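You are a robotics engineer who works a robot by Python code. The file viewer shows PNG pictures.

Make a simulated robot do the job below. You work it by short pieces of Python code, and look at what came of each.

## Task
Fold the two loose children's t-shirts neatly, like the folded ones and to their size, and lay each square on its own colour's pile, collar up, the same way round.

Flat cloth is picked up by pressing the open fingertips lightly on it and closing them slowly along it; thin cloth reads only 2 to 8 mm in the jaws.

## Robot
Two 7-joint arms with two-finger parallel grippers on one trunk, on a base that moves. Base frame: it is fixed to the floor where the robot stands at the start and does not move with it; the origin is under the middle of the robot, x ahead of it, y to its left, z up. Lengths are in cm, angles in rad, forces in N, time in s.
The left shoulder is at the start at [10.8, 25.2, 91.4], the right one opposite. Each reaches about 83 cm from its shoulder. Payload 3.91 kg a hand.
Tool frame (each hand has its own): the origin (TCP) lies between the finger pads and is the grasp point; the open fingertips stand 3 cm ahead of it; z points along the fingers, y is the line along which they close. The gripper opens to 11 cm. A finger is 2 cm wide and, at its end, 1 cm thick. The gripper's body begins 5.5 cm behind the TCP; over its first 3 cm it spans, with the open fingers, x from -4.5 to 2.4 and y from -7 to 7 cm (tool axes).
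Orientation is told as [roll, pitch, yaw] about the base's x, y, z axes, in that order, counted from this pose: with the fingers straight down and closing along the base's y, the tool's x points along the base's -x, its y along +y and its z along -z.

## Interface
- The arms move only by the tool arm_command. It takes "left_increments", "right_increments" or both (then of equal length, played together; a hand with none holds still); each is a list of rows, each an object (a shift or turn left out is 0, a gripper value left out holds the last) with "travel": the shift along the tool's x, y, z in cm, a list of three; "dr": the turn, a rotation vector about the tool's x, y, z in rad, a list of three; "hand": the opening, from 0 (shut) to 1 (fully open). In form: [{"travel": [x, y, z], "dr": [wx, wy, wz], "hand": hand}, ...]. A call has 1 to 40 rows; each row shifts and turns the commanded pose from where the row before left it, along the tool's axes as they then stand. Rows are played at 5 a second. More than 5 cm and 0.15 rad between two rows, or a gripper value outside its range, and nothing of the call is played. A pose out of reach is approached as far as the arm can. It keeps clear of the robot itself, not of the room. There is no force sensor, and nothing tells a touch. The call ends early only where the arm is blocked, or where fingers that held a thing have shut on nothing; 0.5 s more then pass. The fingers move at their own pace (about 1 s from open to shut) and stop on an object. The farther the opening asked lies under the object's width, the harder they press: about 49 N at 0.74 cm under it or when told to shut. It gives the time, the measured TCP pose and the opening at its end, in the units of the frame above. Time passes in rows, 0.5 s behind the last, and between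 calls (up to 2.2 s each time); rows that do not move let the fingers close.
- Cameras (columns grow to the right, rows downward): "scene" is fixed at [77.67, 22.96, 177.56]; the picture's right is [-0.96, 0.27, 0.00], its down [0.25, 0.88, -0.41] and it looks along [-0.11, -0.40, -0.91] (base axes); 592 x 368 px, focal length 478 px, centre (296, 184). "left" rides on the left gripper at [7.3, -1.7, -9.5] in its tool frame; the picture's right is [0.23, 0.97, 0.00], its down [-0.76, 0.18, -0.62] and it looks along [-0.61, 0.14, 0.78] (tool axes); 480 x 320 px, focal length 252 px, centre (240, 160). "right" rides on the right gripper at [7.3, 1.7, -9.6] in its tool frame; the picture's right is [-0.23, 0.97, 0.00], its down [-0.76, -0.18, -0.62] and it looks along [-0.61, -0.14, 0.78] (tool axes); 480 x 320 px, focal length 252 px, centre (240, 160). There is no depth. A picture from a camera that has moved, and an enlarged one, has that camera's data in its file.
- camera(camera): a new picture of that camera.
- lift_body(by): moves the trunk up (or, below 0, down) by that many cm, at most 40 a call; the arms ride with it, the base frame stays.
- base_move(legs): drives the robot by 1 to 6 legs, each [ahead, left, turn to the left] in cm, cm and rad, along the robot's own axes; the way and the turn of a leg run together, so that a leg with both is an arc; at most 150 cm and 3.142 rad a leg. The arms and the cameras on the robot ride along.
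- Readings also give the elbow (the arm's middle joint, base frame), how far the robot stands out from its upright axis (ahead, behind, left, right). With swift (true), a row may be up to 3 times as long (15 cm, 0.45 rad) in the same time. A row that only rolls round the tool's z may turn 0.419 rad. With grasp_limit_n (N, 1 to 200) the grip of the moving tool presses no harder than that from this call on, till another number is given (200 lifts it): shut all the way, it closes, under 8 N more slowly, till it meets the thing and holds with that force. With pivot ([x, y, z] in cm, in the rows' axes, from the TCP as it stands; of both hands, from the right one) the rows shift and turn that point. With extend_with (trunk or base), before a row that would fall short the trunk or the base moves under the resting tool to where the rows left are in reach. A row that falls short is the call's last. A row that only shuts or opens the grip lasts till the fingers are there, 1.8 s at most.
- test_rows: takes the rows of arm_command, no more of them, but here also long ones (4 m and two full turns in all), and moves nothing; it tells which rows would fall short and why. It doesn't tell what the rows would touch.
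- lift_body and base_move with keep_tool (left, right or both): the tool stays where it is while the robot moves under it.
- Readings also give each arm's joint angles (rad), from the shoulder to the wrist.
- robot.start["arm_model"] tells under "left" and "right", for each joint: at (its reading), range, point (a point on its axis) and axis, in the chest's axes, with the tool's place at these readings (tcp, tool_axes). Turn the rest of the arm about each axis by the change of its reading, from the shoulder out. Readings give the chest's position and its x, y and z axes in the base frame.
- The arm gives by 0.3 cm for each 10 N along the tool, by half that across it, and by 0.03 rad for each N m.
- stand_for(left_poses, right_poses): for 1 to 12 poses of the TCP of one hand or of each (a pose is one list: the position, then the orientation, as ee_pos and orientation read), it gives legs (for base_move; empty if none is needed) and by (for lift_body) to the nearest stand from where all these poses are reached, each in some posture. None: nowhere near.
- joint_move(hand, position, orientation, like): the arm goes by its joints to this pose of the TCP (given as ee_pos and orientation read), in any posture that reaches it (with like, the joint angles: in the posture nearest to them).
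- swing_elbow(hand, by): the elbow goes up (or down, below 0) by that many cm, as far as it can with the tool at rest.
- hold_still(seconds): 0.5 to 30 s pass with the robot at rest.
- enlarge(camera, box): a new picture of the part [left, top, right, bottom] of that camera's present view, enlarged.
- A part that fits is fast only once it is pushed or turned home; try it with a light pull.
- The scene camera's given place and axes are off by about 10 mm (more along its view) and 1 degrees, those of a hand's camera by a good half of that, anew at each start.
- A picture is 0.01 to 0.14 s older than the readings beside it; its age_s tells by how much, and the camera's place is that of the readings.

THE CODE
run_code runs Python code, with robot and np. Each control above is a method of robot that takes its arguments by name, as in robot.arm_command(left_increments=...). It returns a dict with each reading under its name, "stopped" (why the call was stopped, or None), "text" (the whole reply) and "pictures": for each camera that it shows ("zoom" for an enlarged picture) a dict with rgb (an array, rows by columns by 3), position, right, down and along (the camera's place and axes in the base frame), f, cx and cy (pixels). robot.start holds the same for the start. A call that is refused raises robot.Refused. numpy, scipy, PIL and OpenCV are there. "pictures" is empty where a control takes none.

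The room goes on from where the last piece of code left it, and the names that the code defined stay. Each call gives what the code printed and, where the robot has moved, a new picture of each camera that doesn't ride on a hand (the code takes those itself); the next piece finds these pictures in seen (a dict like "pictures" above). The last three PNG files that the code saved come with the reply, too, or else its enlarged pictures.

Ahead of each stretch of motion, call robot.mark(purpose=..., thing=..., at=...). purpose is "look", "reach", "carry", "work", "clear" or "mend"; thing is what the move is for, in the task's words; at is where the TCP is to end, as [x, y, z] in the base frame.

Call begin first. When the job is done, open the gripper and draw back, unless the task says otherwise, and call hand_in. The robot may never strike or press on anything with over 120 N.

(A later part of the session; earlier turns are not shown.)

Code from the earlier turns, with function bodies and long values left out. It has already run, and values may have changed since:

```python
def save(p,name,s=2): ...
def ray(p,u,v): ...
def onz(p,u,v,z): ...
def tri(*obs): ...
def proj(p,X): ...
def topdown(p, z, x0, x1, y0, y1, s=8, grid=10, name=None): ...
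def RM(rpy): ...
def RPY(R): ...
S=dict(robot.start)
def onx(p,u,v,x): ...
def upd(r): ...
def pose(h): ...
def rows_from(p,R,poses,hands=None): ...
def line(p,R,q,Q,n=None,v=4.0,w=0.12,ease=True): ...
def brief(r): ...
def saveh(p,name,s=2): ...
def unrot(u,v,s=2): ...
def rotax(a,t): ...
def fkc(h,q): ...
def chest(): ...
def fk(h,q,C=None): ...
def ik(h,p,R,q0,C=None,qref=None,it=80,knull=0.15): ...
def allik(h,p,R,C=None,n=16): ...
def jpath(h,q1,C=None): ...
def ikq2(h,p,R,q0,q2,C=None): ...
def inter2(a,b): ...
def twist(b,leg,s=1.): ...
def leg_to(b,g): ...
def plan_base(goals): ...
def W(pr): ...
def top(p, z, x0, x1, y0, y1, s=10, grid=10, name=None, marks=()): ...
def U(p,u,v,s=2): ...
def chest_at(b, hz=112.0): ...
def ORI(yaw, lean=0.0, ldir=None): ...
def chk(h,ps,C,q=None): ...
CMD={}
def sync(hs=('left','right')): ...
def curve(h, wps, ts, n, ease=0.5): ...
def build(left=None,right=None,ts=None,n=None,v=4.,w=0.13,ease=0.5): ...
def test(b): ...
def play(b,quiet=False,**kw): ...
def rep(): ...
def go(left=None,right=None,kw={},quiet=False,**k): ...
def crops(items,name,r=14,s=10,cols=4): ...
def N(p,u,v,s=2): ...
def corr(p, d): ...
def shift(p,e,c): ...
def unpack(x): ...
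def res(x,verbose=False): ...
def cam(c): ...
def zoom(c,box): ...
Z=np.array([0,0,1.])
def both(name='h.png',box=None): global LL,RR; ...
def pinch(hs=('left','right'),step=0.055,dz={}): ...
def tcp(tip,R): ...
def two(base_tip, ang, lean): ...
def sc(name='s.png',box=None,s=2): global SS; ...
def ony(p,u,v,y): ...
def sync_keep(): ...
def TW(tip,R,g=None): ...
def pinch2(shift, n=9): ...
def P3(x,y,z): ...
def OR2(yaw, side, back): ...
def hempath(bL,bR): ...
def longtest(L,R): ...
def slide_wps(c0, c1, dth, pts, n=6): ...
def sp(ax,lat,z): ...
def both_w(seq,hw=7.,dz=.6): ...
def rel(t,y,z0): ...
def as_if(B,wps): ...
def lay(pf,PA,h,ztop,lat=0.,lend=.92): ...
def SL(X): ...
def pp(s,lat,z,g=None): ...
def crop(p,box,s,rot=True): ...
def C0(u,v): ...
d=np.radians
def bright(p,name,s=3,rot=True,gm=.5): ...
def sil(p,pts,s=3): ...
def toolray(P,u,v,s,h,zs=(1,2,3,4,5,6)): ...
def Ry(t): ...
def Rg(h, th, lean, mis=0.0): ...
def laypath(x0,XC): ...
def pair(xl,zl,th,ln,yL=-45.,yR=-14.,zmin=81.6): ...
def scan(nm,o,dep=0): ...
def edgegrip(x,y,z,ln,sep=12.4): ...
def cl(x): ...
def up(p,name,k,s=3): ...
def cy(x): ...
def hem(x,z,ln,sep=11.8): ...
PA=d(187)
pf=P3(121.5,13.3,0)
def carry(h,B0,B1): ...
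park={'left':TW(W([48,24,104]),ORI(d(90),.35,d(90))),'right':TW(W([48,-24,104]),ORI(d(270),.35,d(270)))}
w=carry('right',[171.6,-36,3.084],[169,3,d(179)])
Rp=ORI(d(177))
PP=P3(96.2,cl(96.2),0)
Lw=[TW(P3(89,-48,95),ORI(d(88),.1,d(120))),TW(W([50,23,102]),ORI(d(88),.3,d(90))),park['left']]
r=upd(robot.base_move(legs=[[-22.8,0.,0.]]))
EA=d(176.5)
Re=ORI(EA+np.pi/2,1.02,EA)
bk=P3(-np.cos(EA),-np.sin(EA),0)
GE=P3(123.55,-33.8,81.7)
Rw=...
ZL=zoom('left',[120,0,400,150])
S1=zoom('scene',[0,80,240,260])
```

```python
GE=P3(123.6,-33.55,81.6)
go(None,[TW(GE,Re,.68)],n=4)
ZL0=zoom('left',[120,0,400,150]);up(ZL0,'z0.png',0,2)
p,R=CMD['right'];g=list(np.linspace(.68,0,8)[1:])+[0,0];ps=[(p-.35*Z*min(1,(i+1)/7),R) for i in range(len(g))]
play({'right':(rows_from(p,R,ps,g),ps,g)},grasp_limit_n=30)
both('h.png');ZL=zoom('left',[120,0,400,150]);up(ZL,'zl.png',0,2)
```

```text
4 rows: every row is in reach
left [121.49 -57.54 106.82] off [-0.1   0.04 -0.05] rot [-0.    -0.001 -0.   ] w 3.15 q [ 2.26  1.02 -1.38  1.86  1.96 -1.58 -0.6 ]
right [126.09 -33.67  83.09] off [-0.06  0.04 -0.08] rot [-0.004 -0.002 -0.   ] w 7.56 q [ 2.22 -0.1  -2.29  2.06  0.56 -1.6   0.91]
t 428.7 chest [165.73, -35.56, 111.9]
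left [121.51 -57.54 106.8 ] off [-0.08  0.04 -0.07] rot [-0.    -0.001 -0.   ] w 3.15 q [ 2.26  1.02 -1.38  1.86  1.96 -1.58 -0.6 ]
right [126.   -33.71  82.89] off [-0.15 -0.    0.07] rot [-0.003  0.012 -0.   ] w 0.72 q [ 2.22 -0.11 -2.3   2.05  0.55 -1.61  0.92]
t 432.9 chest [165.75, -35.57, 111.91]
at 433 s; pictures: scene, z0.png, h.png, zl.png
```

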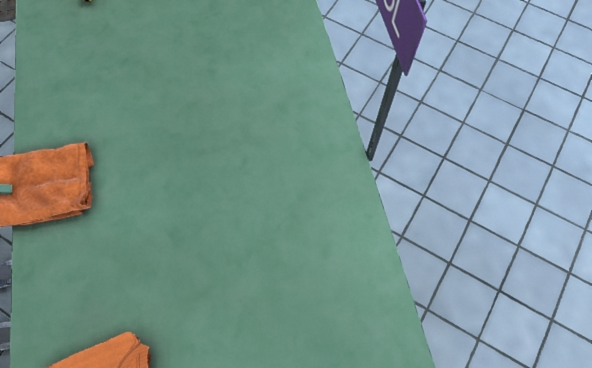

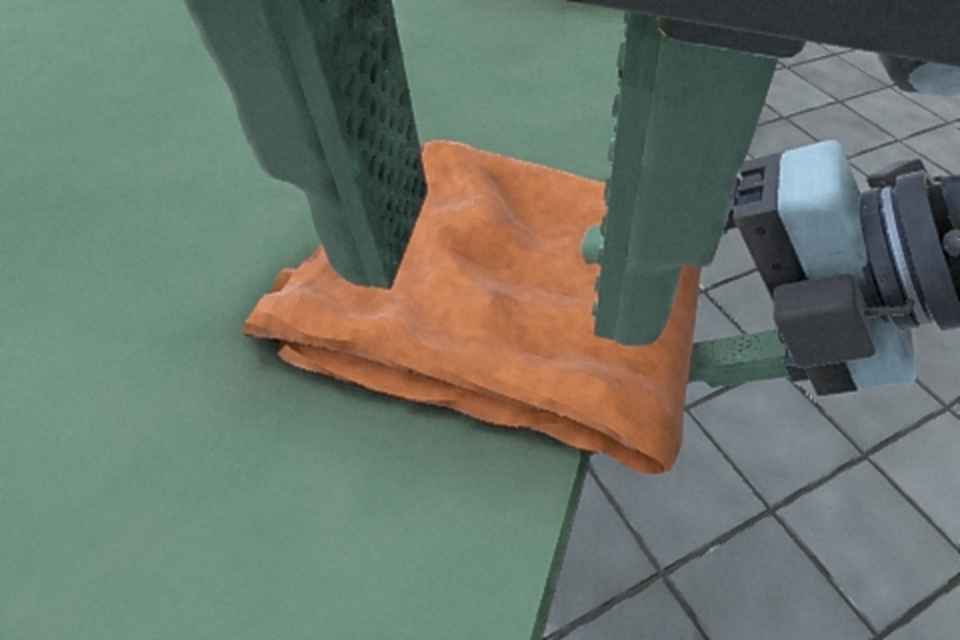

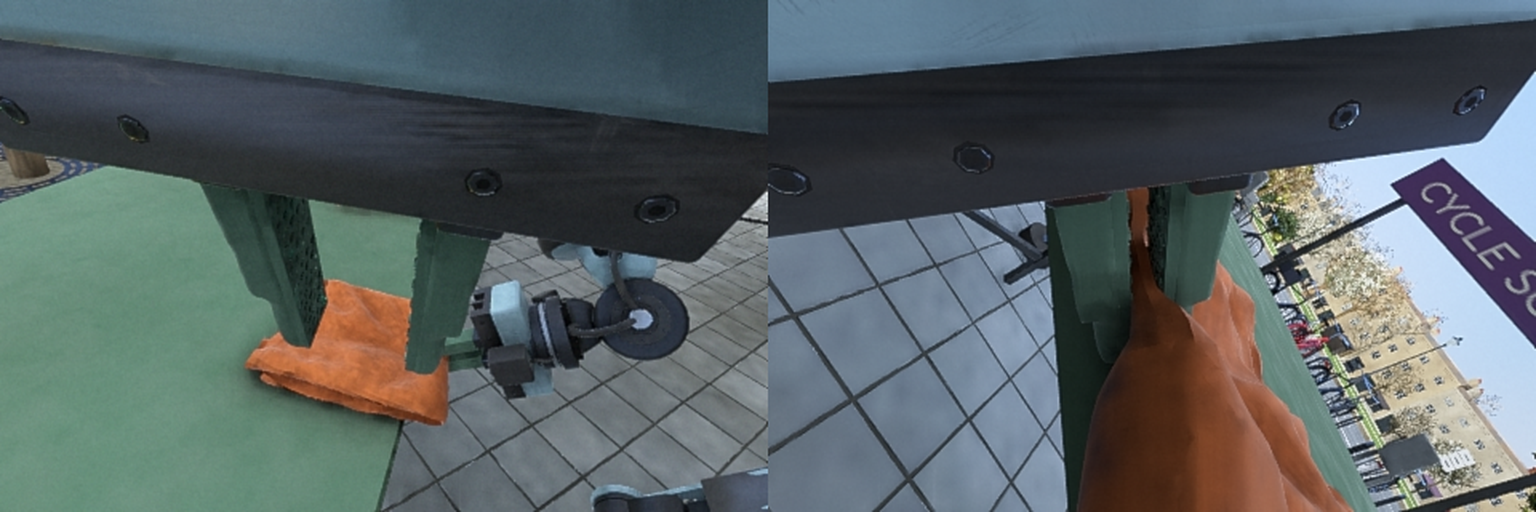

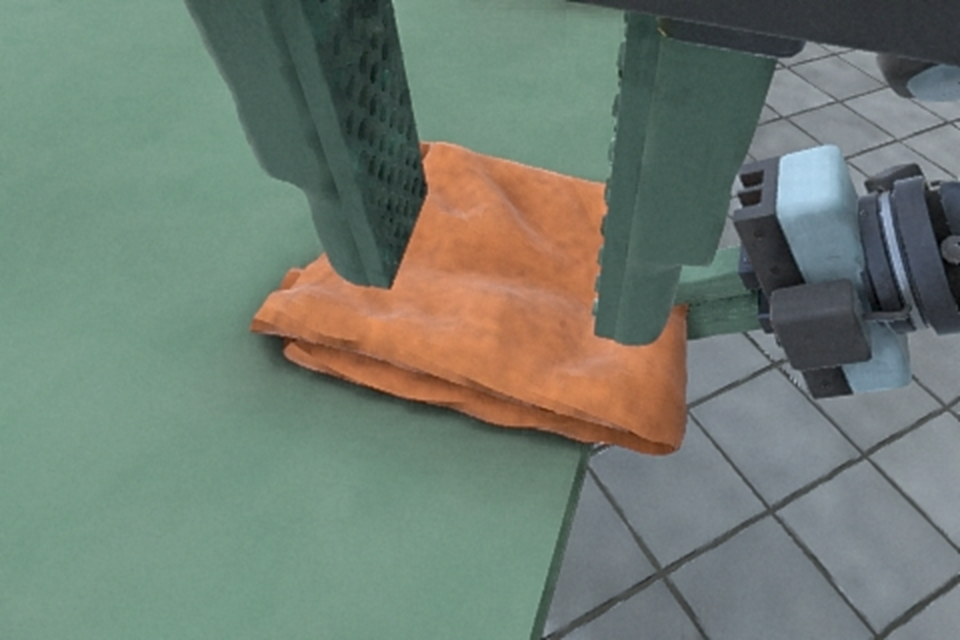

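```python
y0=EA+np.pi/2;B1=[169,3,d(179)];b=np.array(S['robot x, y, heading']);db=B1[2]-b[2];y1=PA-np.pi/2-db
Rw=[TW(P3(122.5,-33.5,85.5),ORI(y0,.9,EA)),TW(P3(118.5,-33.2,93),ORI(y0,.55,EA)),TW(P3(114.5,-33,102),ORI(y0,.2,EA)),TW(P3(113.5,-31.5,106.5),ORI(y0-.35,.08,EA))]
Rw+=[TW(P3(113,-29.5+i*.5,107),ORI(y0+(y1-y0)*s,ln,EA)) for i,(s,ln) in enumerate([(.4,.05),(.7,.08),(1,.2)])]
robot.mark(purpose='carry',thing='folded orange t-shirt',at=[96,10,109])
go(None,Rw,v=3.,w=.13)
both('h.png');sc('s.png')
```

```text
40 rows: every row is in reach
left [121.5  -57.57 106.8 ] off [-0.09  0.01 -0.07] rot [-0.    -0.001 -0.   ] w 3.15 q [ 2.25  1.02 -1.38  1.86  1.96 -1.58 -0.6 ]
right [113.47 -28.57 109.89] off [-0.12 -0.03 -0.05] rot [-0.001 -0.001  0.001] w 0.61 q [ 2.71  0.15 -2.01  1.3   2.09 -1.36  2.42]
t 441.2 chest [165.74, -35.62, 111.97]
at 443 s; pictures: scene, h.png, s.png
```

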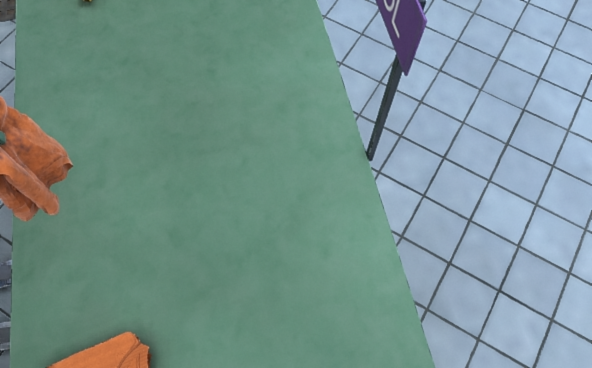

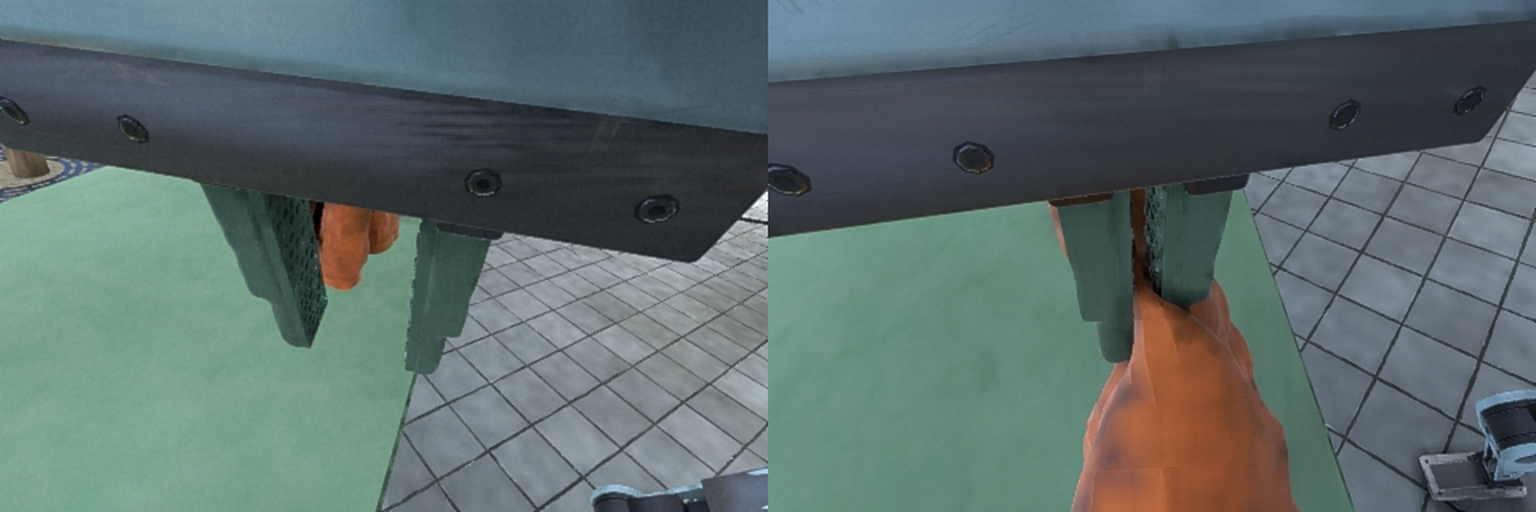

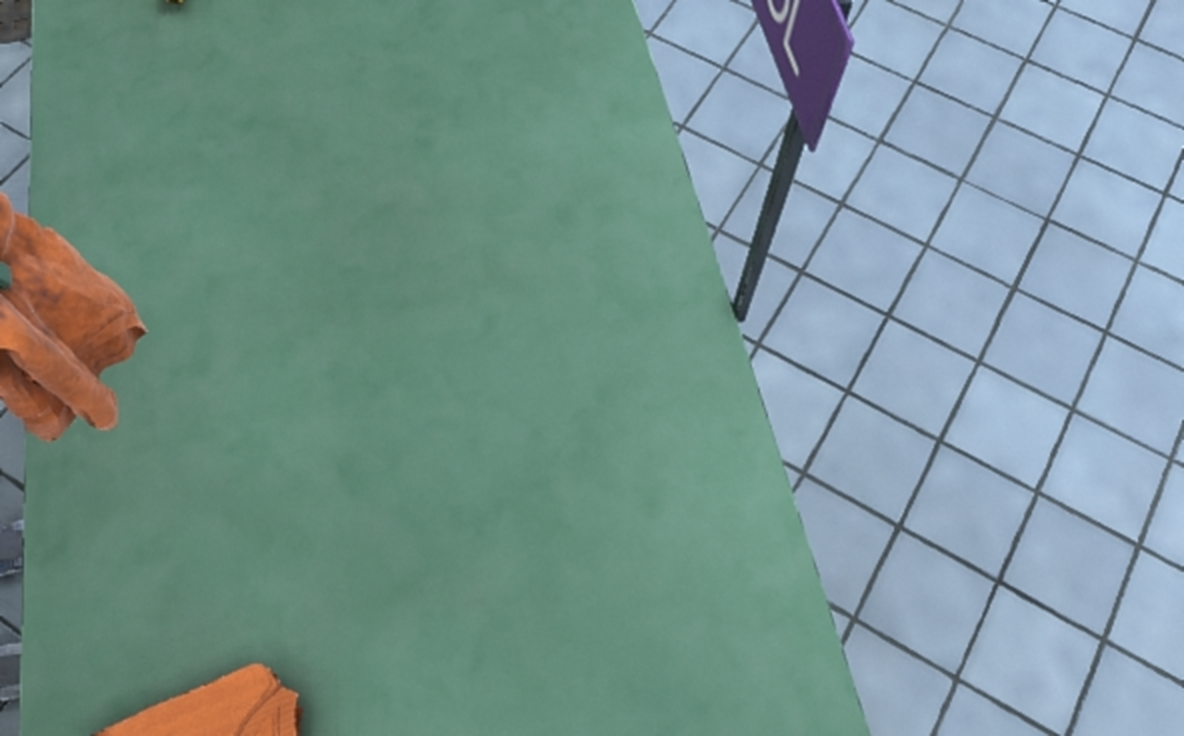

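```python
S2=zoom('scene',[0,85,110,235]);save(S2,'s2.png',2)
ZL=zoom('left',[190,110,310,200]);up(ZL,'zl.png',0,2)
```

```text
at 443 s; pictures: s2.png, zl.png
```

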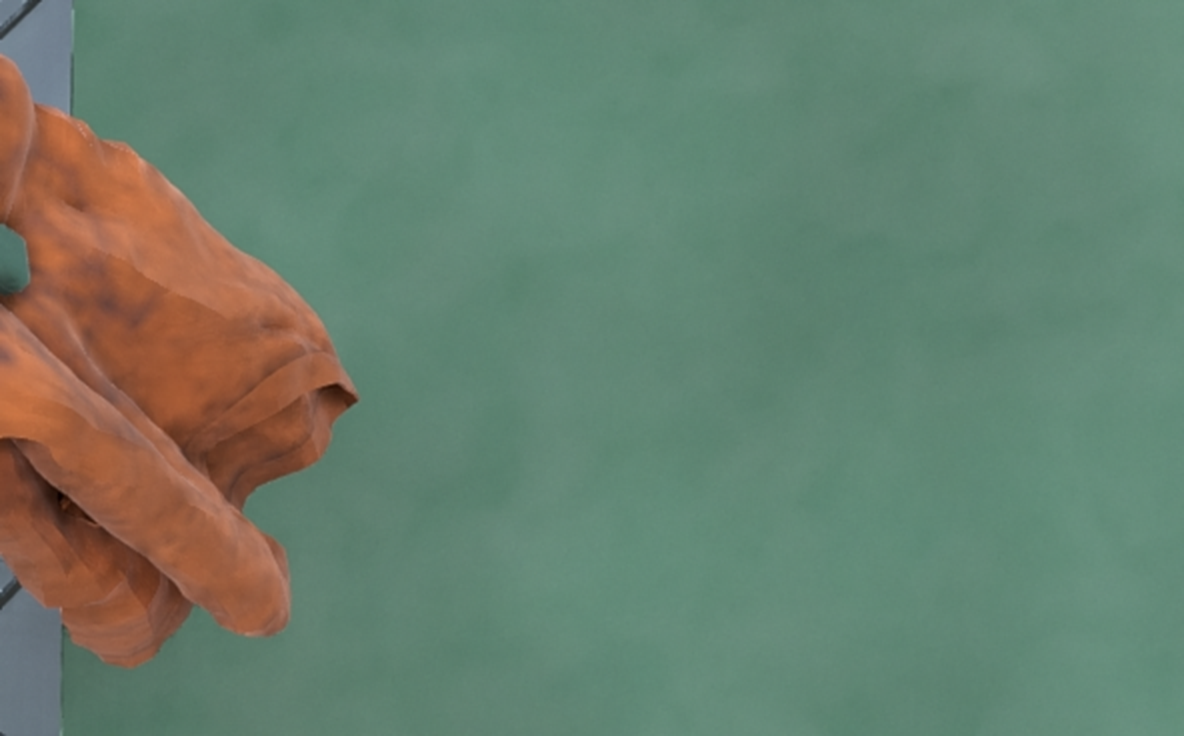

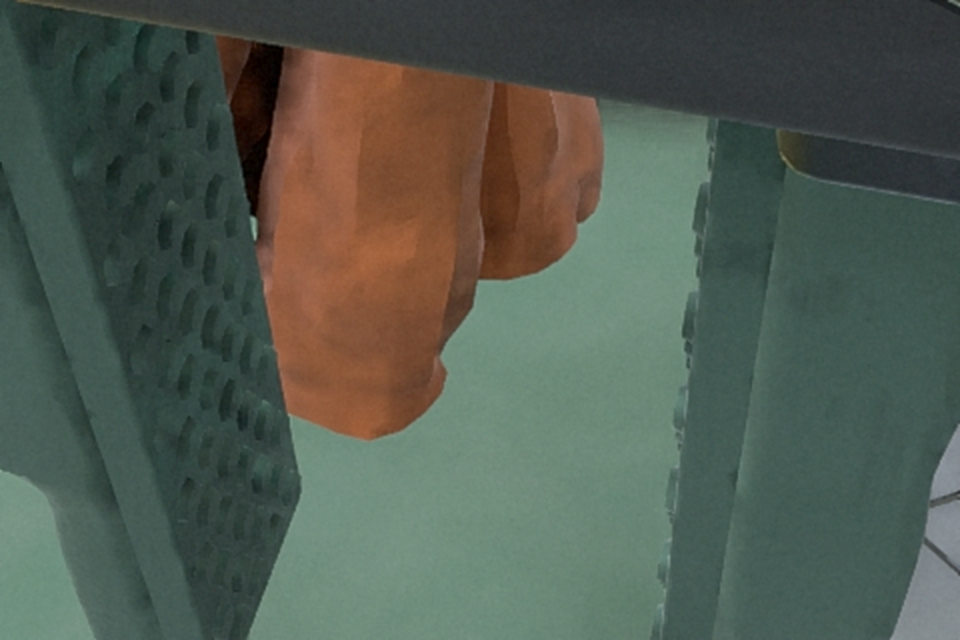

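```python
b=np.array(S['robot x, y, heading'])
robot.mark(purpose='carry',thing='folded orange t-shirt',at=[96,10,110])
r=upd(robot.base_move(legs=[leg_to(b,B1)]));print(r['stopped']);sync();rep();print(S['robot x, y, heading'])
w=lay(pf,PA,'right',84.)
st=TW(w[0][0]+3*w[0][1][:,2]+1.5*Z,w[0][1])
go([TW(P3(112,-12,102),ORI(d(92),.58,d(92)),1.)],[st],v=2.5,w=.1)
upd(robot.hold_still(seconds=1.5))
both('h.png');sc('s.png')
```

```text
None
left [120.64 -20.77 106.81] off [0. 0. 0.] rot [0. 0. 0.] w 3.15 q [ 2.25  1.02 -1.38  1.86  1.96 -1.58 -0.6 ]
right [111.18   7.81 109.86] off [0. 0. 0.] rot [0. 0. 0.] w 0.61 q [ 2.71  0.15 -2.01  1.3   2.09 -1.36  2.42]
t 447.3 chest [163.76, 3.37, 111.96]
[169.29, 3.49, 3.127]
8 rows: every row is in reach
left [112.07 -13.69 104.48] off [ 0.01 -0.05 -0.03] rot [-0.004  0.002  0.002] w 11.0 q [ 2.13  0.78 -1.37  1.54  1.99 -1.39 -0.74]
right [ 96.5   10.23 110.2 ] off [ 0.01  0.   -0.  ] rot [ 0.002 -0.001 -0.002] w 0.61 q [ 2.5  -0.01 -2.01  0.66  1.96 -1.25  2.06]
t 450.0 chest [163.75, 3.33, 111.86]
at 452 s; pictures: scene, h.png, s.png
```

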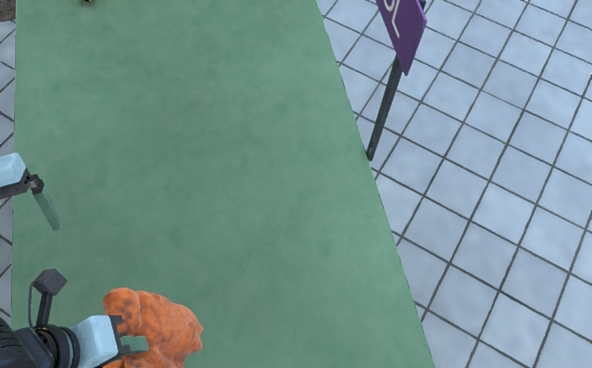

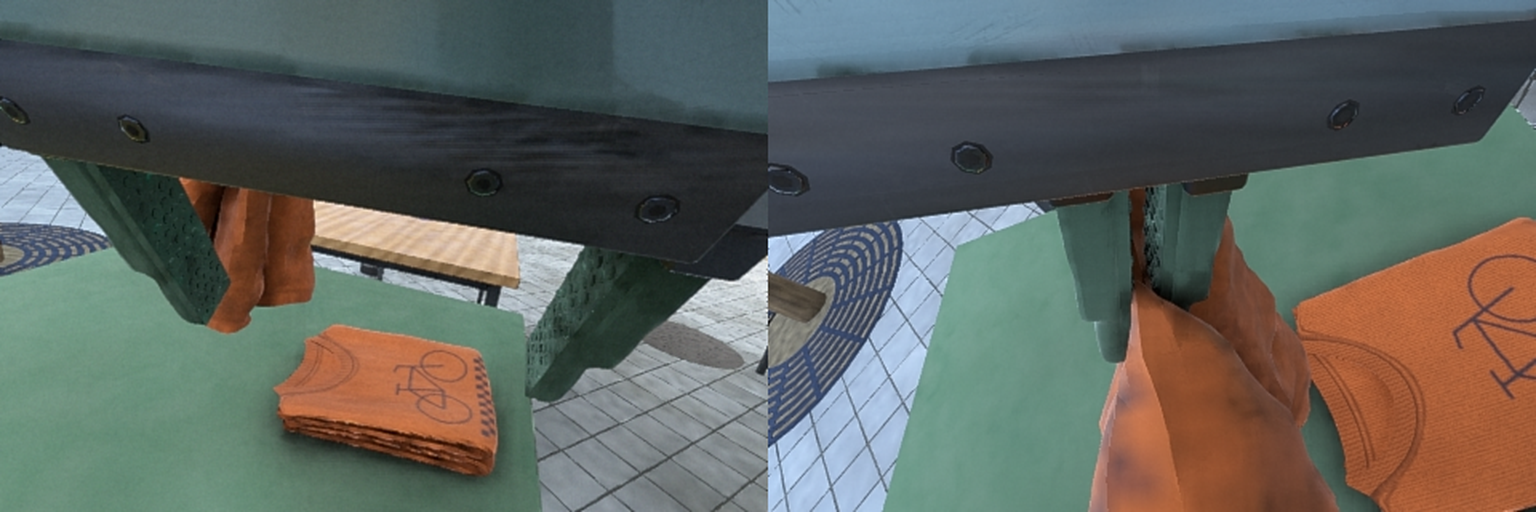

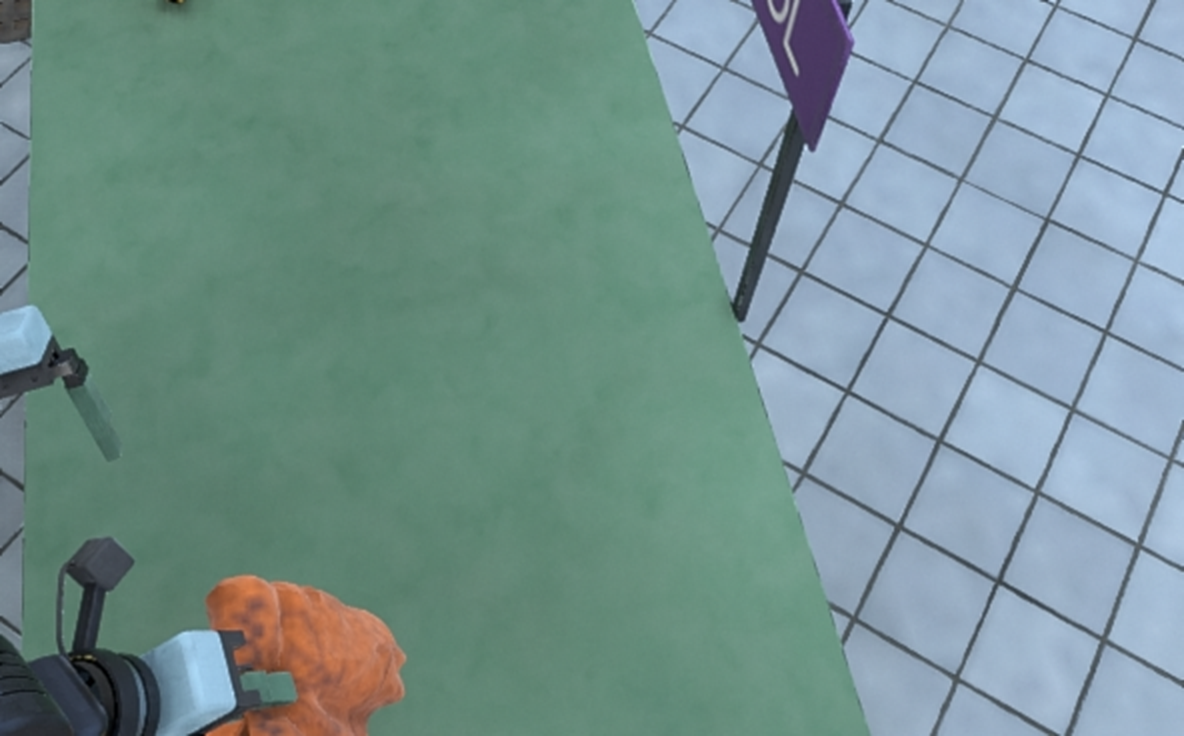

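```python
PZ=zoom('left',[150,10,330,135]);up(PZ,'zl.png',0,3)
PR=zoom('right',[0,0,200,200]);up(PR,'zr.png',0,3)
KZ=zoom('left',[260,95,400,215]);up(KZ,'k.png',0,2)
```

```text
at 452 s; pictures: zl.png, zr.png, k.png
```

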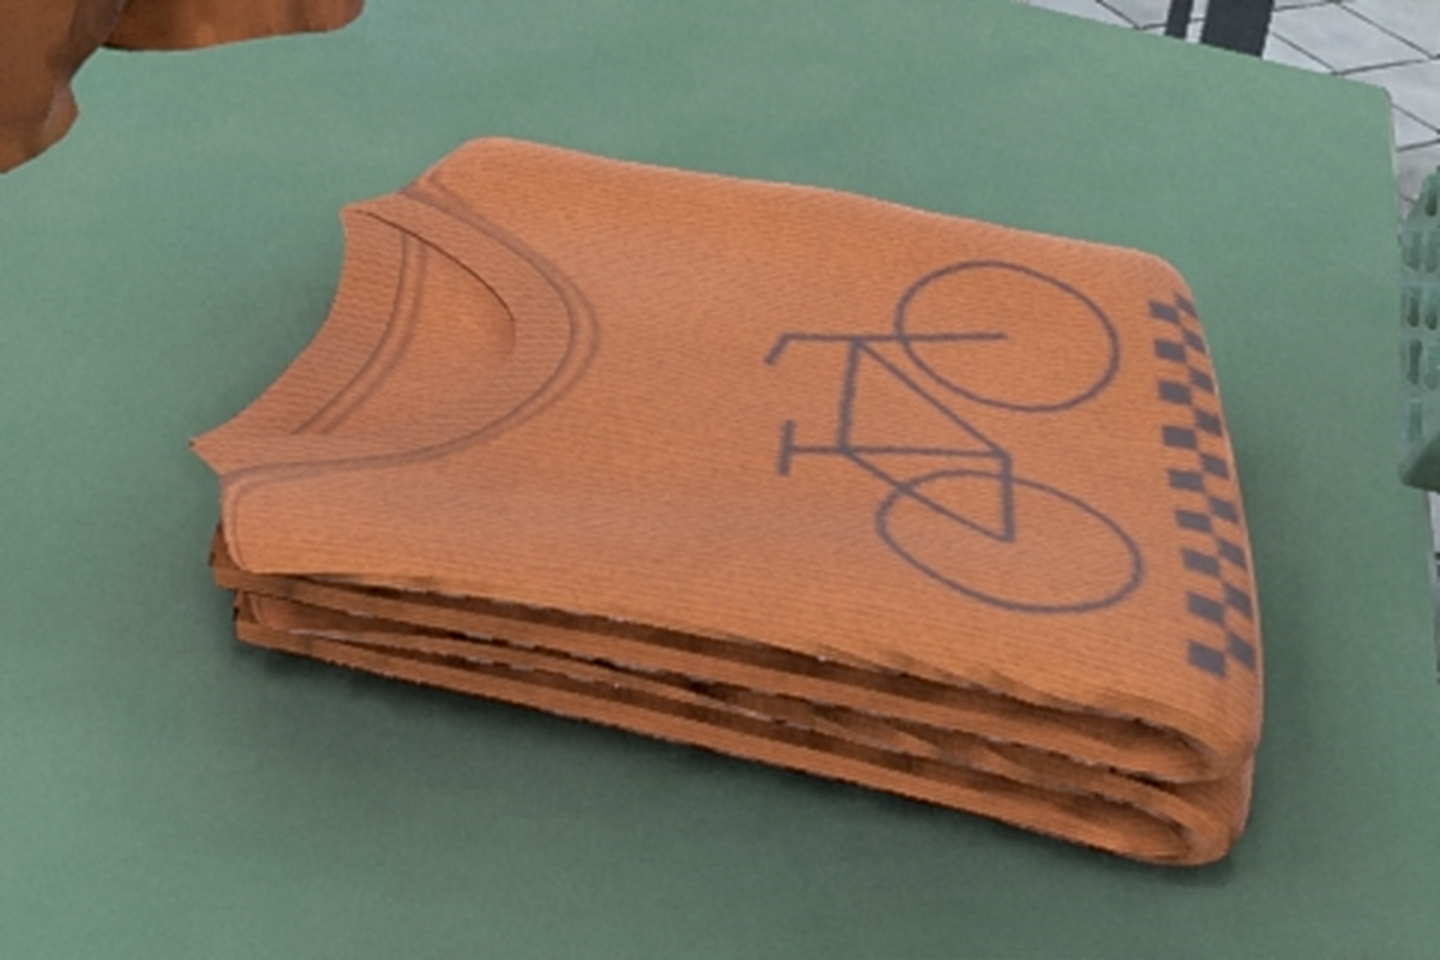

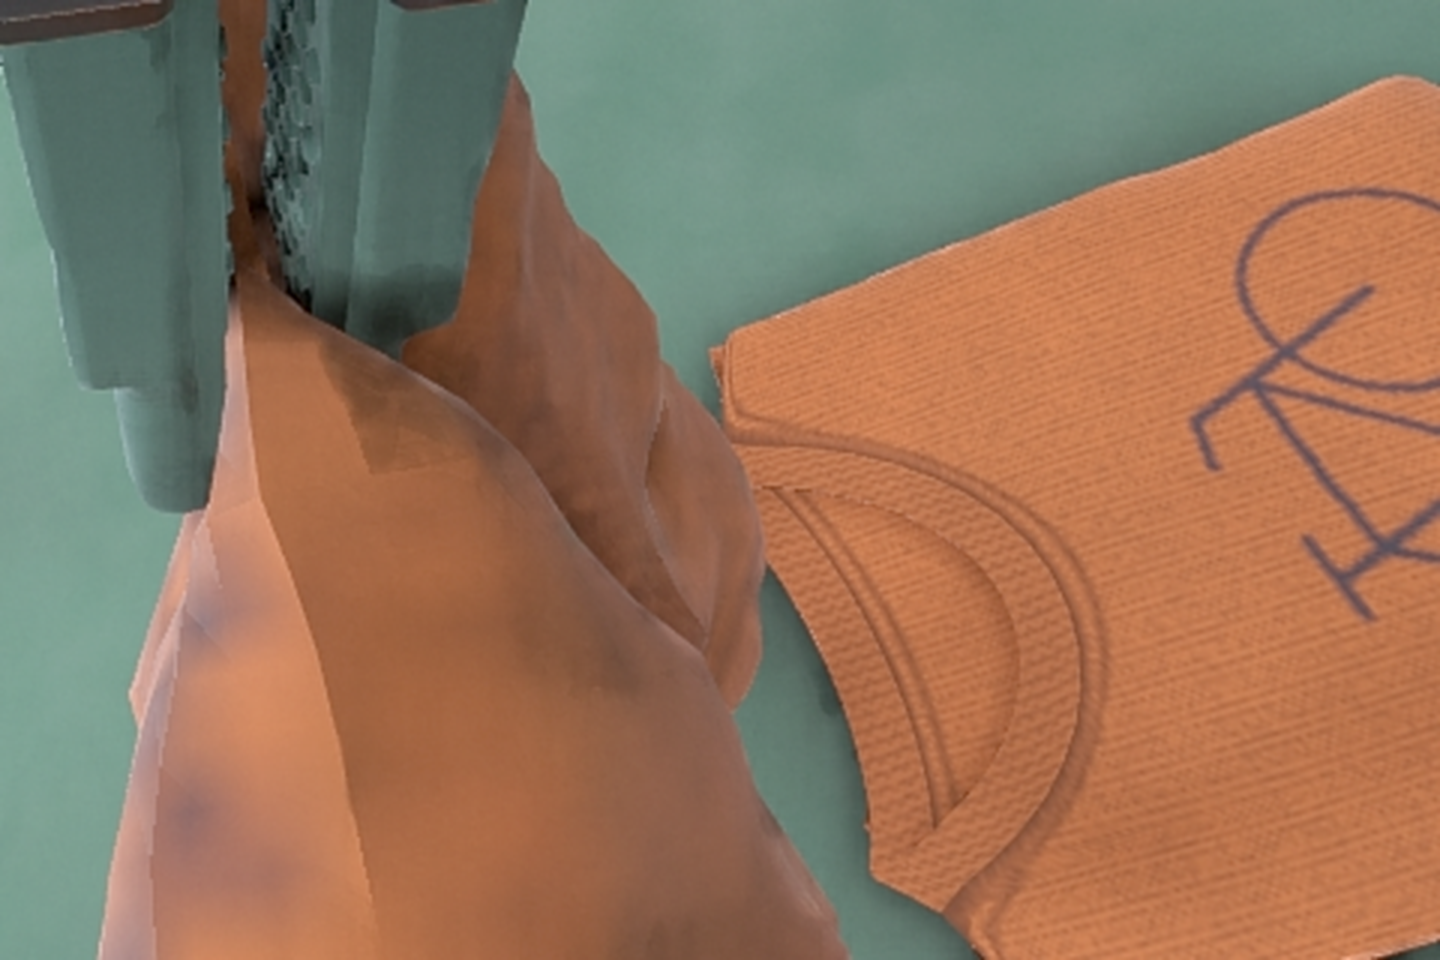

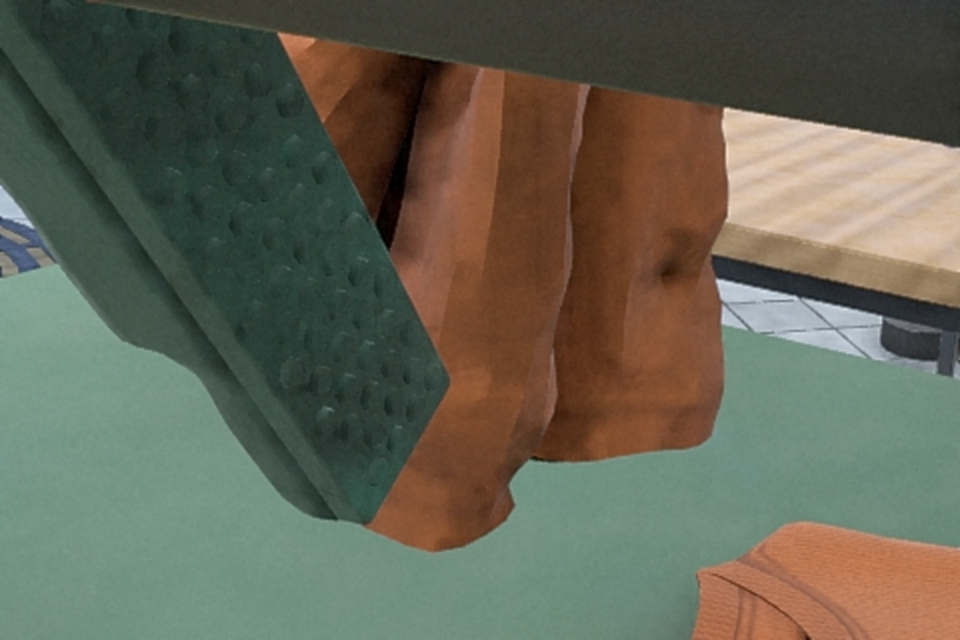

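```python
for nm,a,b_ in[('tipN',(192,442),(872,872)),('saddle',(782,470),(1368,615)),('saddle2',(789,424),(1306,538)),('bar',(768,360),(1215,467)),('fork',(1003,335),(1372,288)),('farC',(470,142),(732,333)),('farFold',(1150,252),(1400,76))]:
    print(nm,tri(U(PZ,*a,3),U(PR,*b_,3)))
print('bottom near',onz(*U(PZ,240,640,3),80.2),onz(*U(PZ,1190,866,3),80.2))
top(PZ,83.3,94,126,-4,28,30,2,'t.png')
for y in(0,3,6,10,14,18): print(y,ony(*U(KZ,437,550,2),y),ony(*U(KZ,700,445,2),y))
```

```text
tipN (array([99.76,  6.36, 82.85]), [0.01, 0.01])
saddle (array([111.61,   9.6 ,  83.4 ]), [0.24, 0.24])
saddle2 (array([111.43,  11.5 ,  83.15]), [0.25, 0.25])
bar (array([110.52,  13.54,  83.19]), [0.24, 0.24])
fork (array([115.69,  16.9 ,  83.19]), [0.32, 0.32])
farC (array([100.81,  20.76,  82.69]), [0.29, 0.29])
farFold (array([119.15,  22.23,  83.35]), [0.42, 0.42])
bottom near [101.891476     4.40426367  80.2       ] [120.40059239   5.39800996  80.2       ]
0 [98.8 -0.  92.2] [105.    0.   96.2]
3 [96.9  3.  90.1] [103.8   3.   94.6]
6 [94.9  6.  88. ] [102.6   6.   93. ]
10 [92.3 10.  85.2] [101.   10.   90.9]
14 [89.7 14.  82.3] [99.4 14.  88.8]
18 [87.1 18.  79.5] [97.8 18.  86.7]
at 452 s; pictures: t.png
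```

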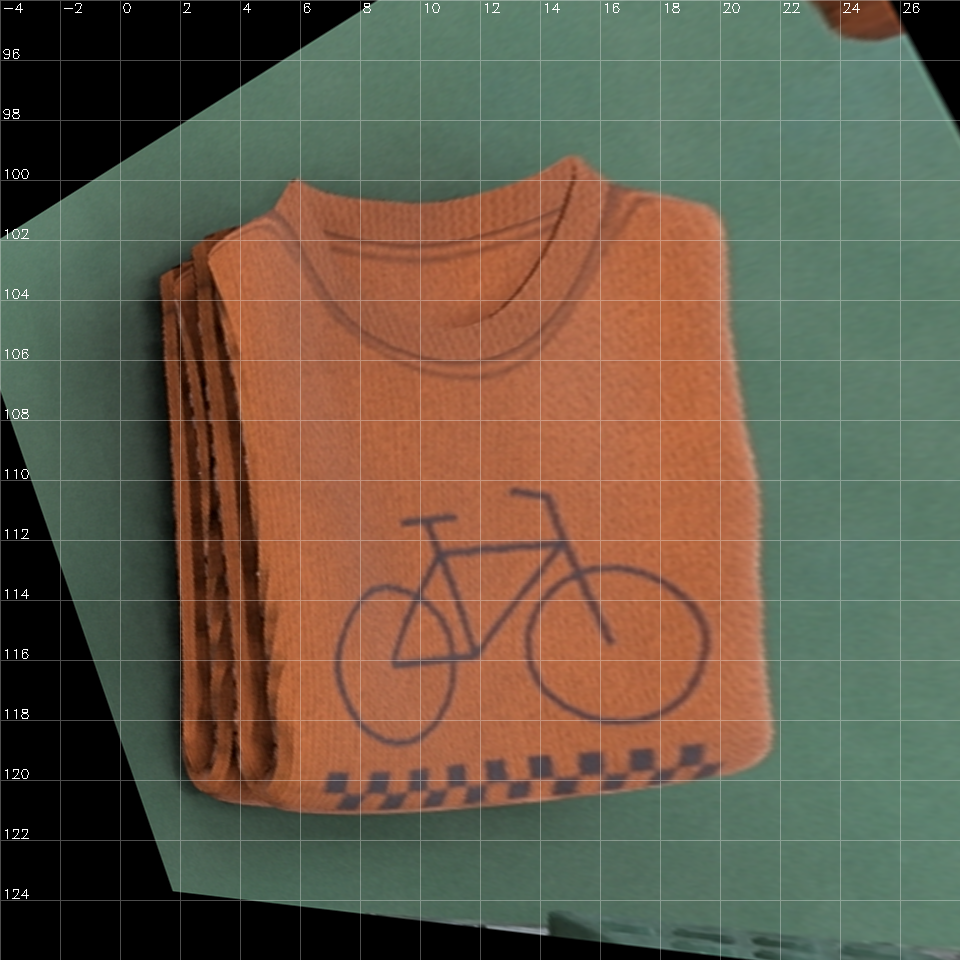

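```python
PA=d(185.7);pf=P3(120.7,13.7,0);w=lay(pf,PA,'right',83.6)
robot.mark(purpose='carry',thing='folded orange t-shirt',at=[float(a) for a in w[5][0]])
go(None,w[1:4],v=2.2,w=.1)
PZ2=zoom('left',[130,10,380,200]);up(PZ2,'zl.png',0,3)
RR=cam('right');saveh(RR,'r.png',2)
S2=zoom('scene',[0,260,220,368]);save(S2,'s2.png',2)
```

```text
14 rows: every row is in reach
left [112.06 -13.69 104.46] off [ 0.   -0.05 -0.05] rot [-0.004  0.002  0.002] w 11.0 q [ 2.13  0.78 -1.37  1.54  1.99 -1.38 -0.74]
right [108.51  12.37  98.07] off [ 0.06 -0.11 -0.01] rot [0.004 0.    0.002] w 0.61 q [ 2.5   0.4  -2.04  1.74  1.31 -1.02  2.92]
t 455.4 chest [163.77, 3.34, 112.0]
at 458 s; pictures: scene, zl.png, r.png, s2.png
```

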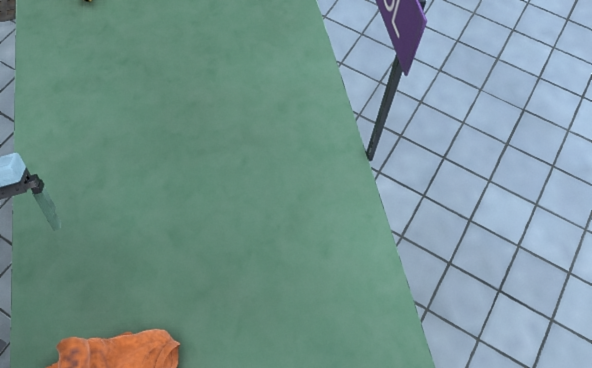

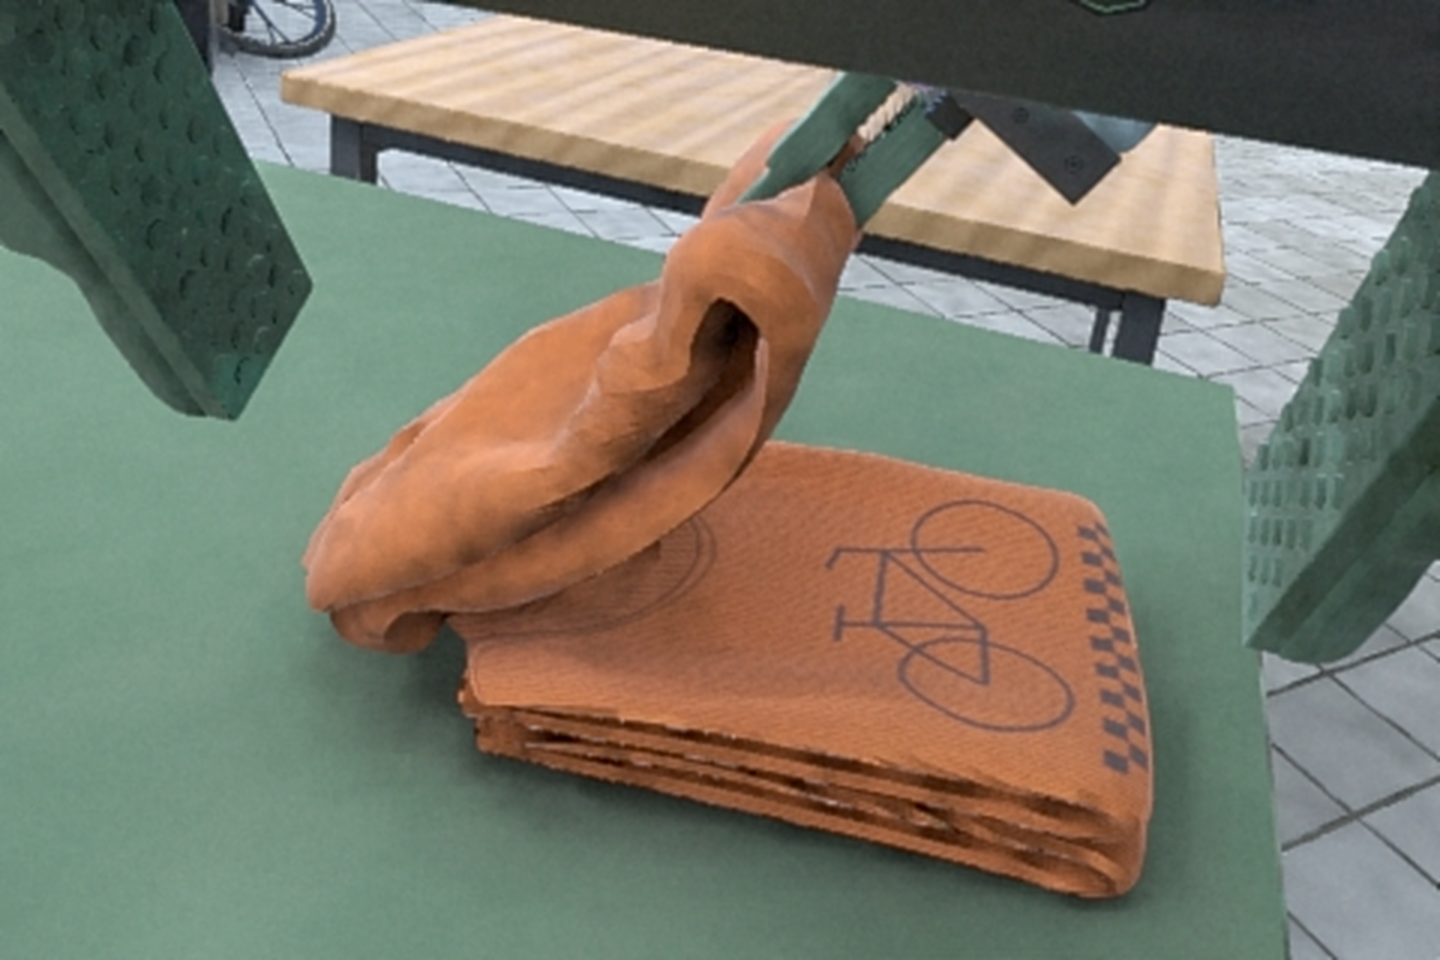

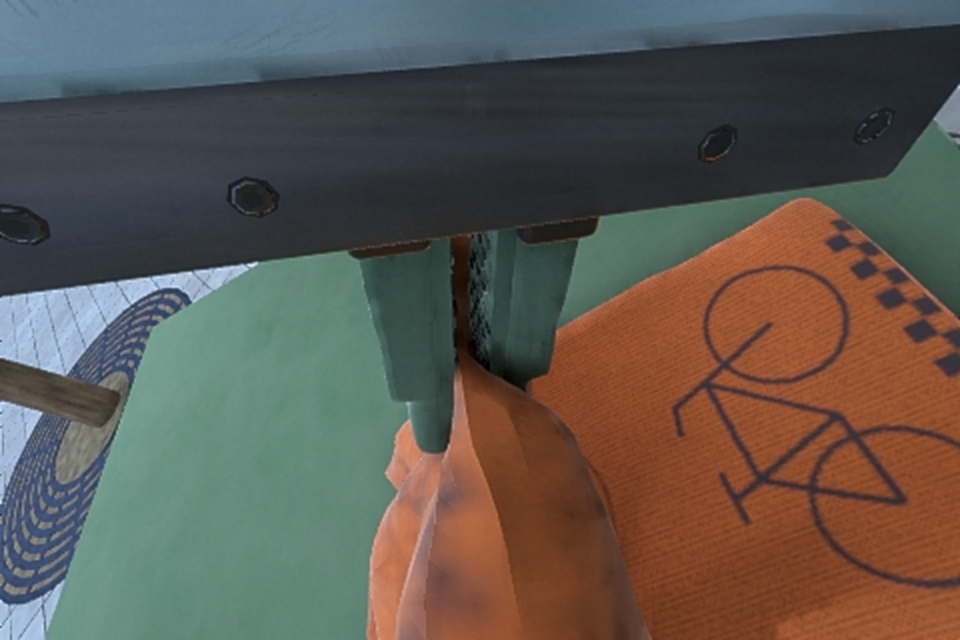

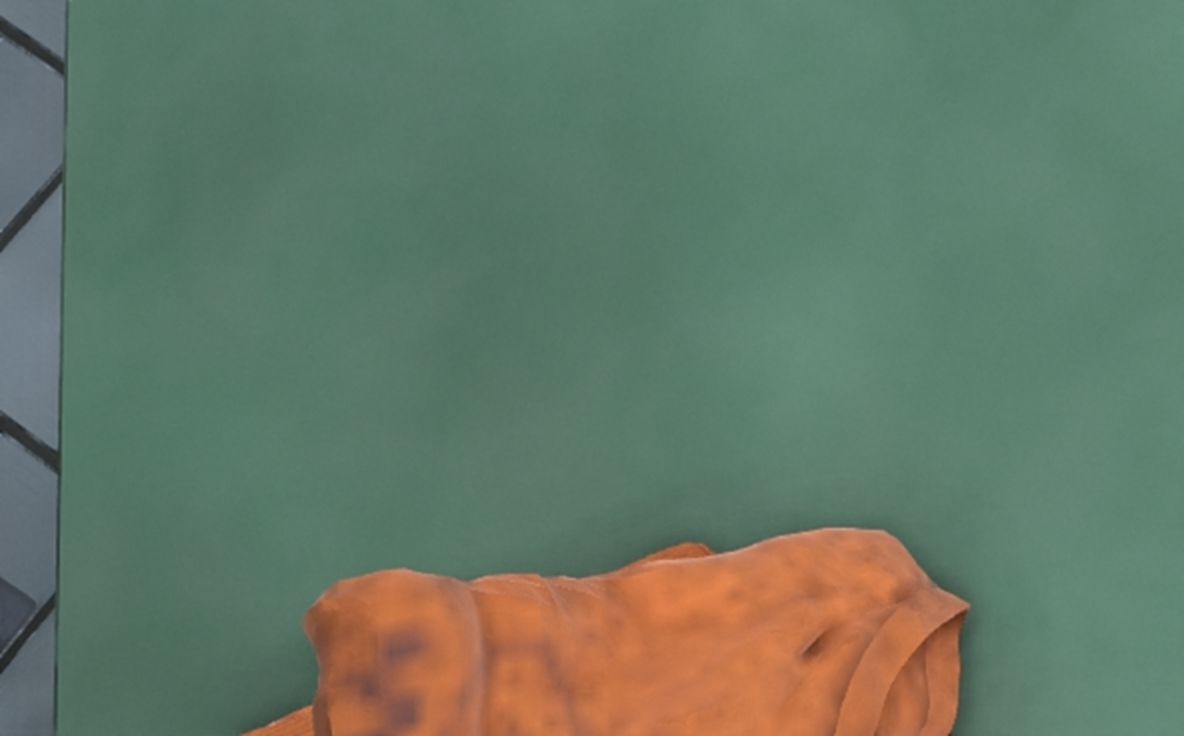

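```python
pa=P3(np.cos(PA),np.sin(PA),0);pr_=P3(np.sin(PA),-np.cos(PA),0)
def lp(s,z,l,g=None,lat=0.,dy=0.): return TW(pf+s*pa+lat*pr_+(83.6+z)*Z,ORI(PA-np.pi/2+dy,l,PA),g)
longtest(None,[lp(8.5,6.8,.76),lp(4.0,2.0,.92),lp(-1.5,4.5,.92)])
go(None,[lp(8.5,6.8,.76),lp(4.0,2.0,.92)],v=2.2,w=.1)
PZ2=zoom('left',[130,10,380,200]);up(PZ2,'zl.png',0,3)
RR=cam('right');saveh(RR,'r.png',2)
S2=zoom('scene',[0,260,220,368]);save(S2,'s2.png',2)
```

```text
every row is in reach
9 rows: every row is in reach
left [112.09 -13.72 104.46] off [ 0.03 -0.08 -0.05] rot [-0.004  0.002  0.002] w 11.0 q [ 2.12  0.78 -1.36  1.54  1.99 -1.39 -0.74]
right [119.06  13.45  87.62] off [-0.03 -0.09  0.2 ] rot [-0.004  0.007 -0.003] w 0.61 q [ 1.56  0.61 -1.46  2.23  0.2  -1.54  3.  ]
t 462.8 chest [163.8, 3.32, 112.01]
at 463 s; pictures: scene, zl.png, r.png, s2.png
```

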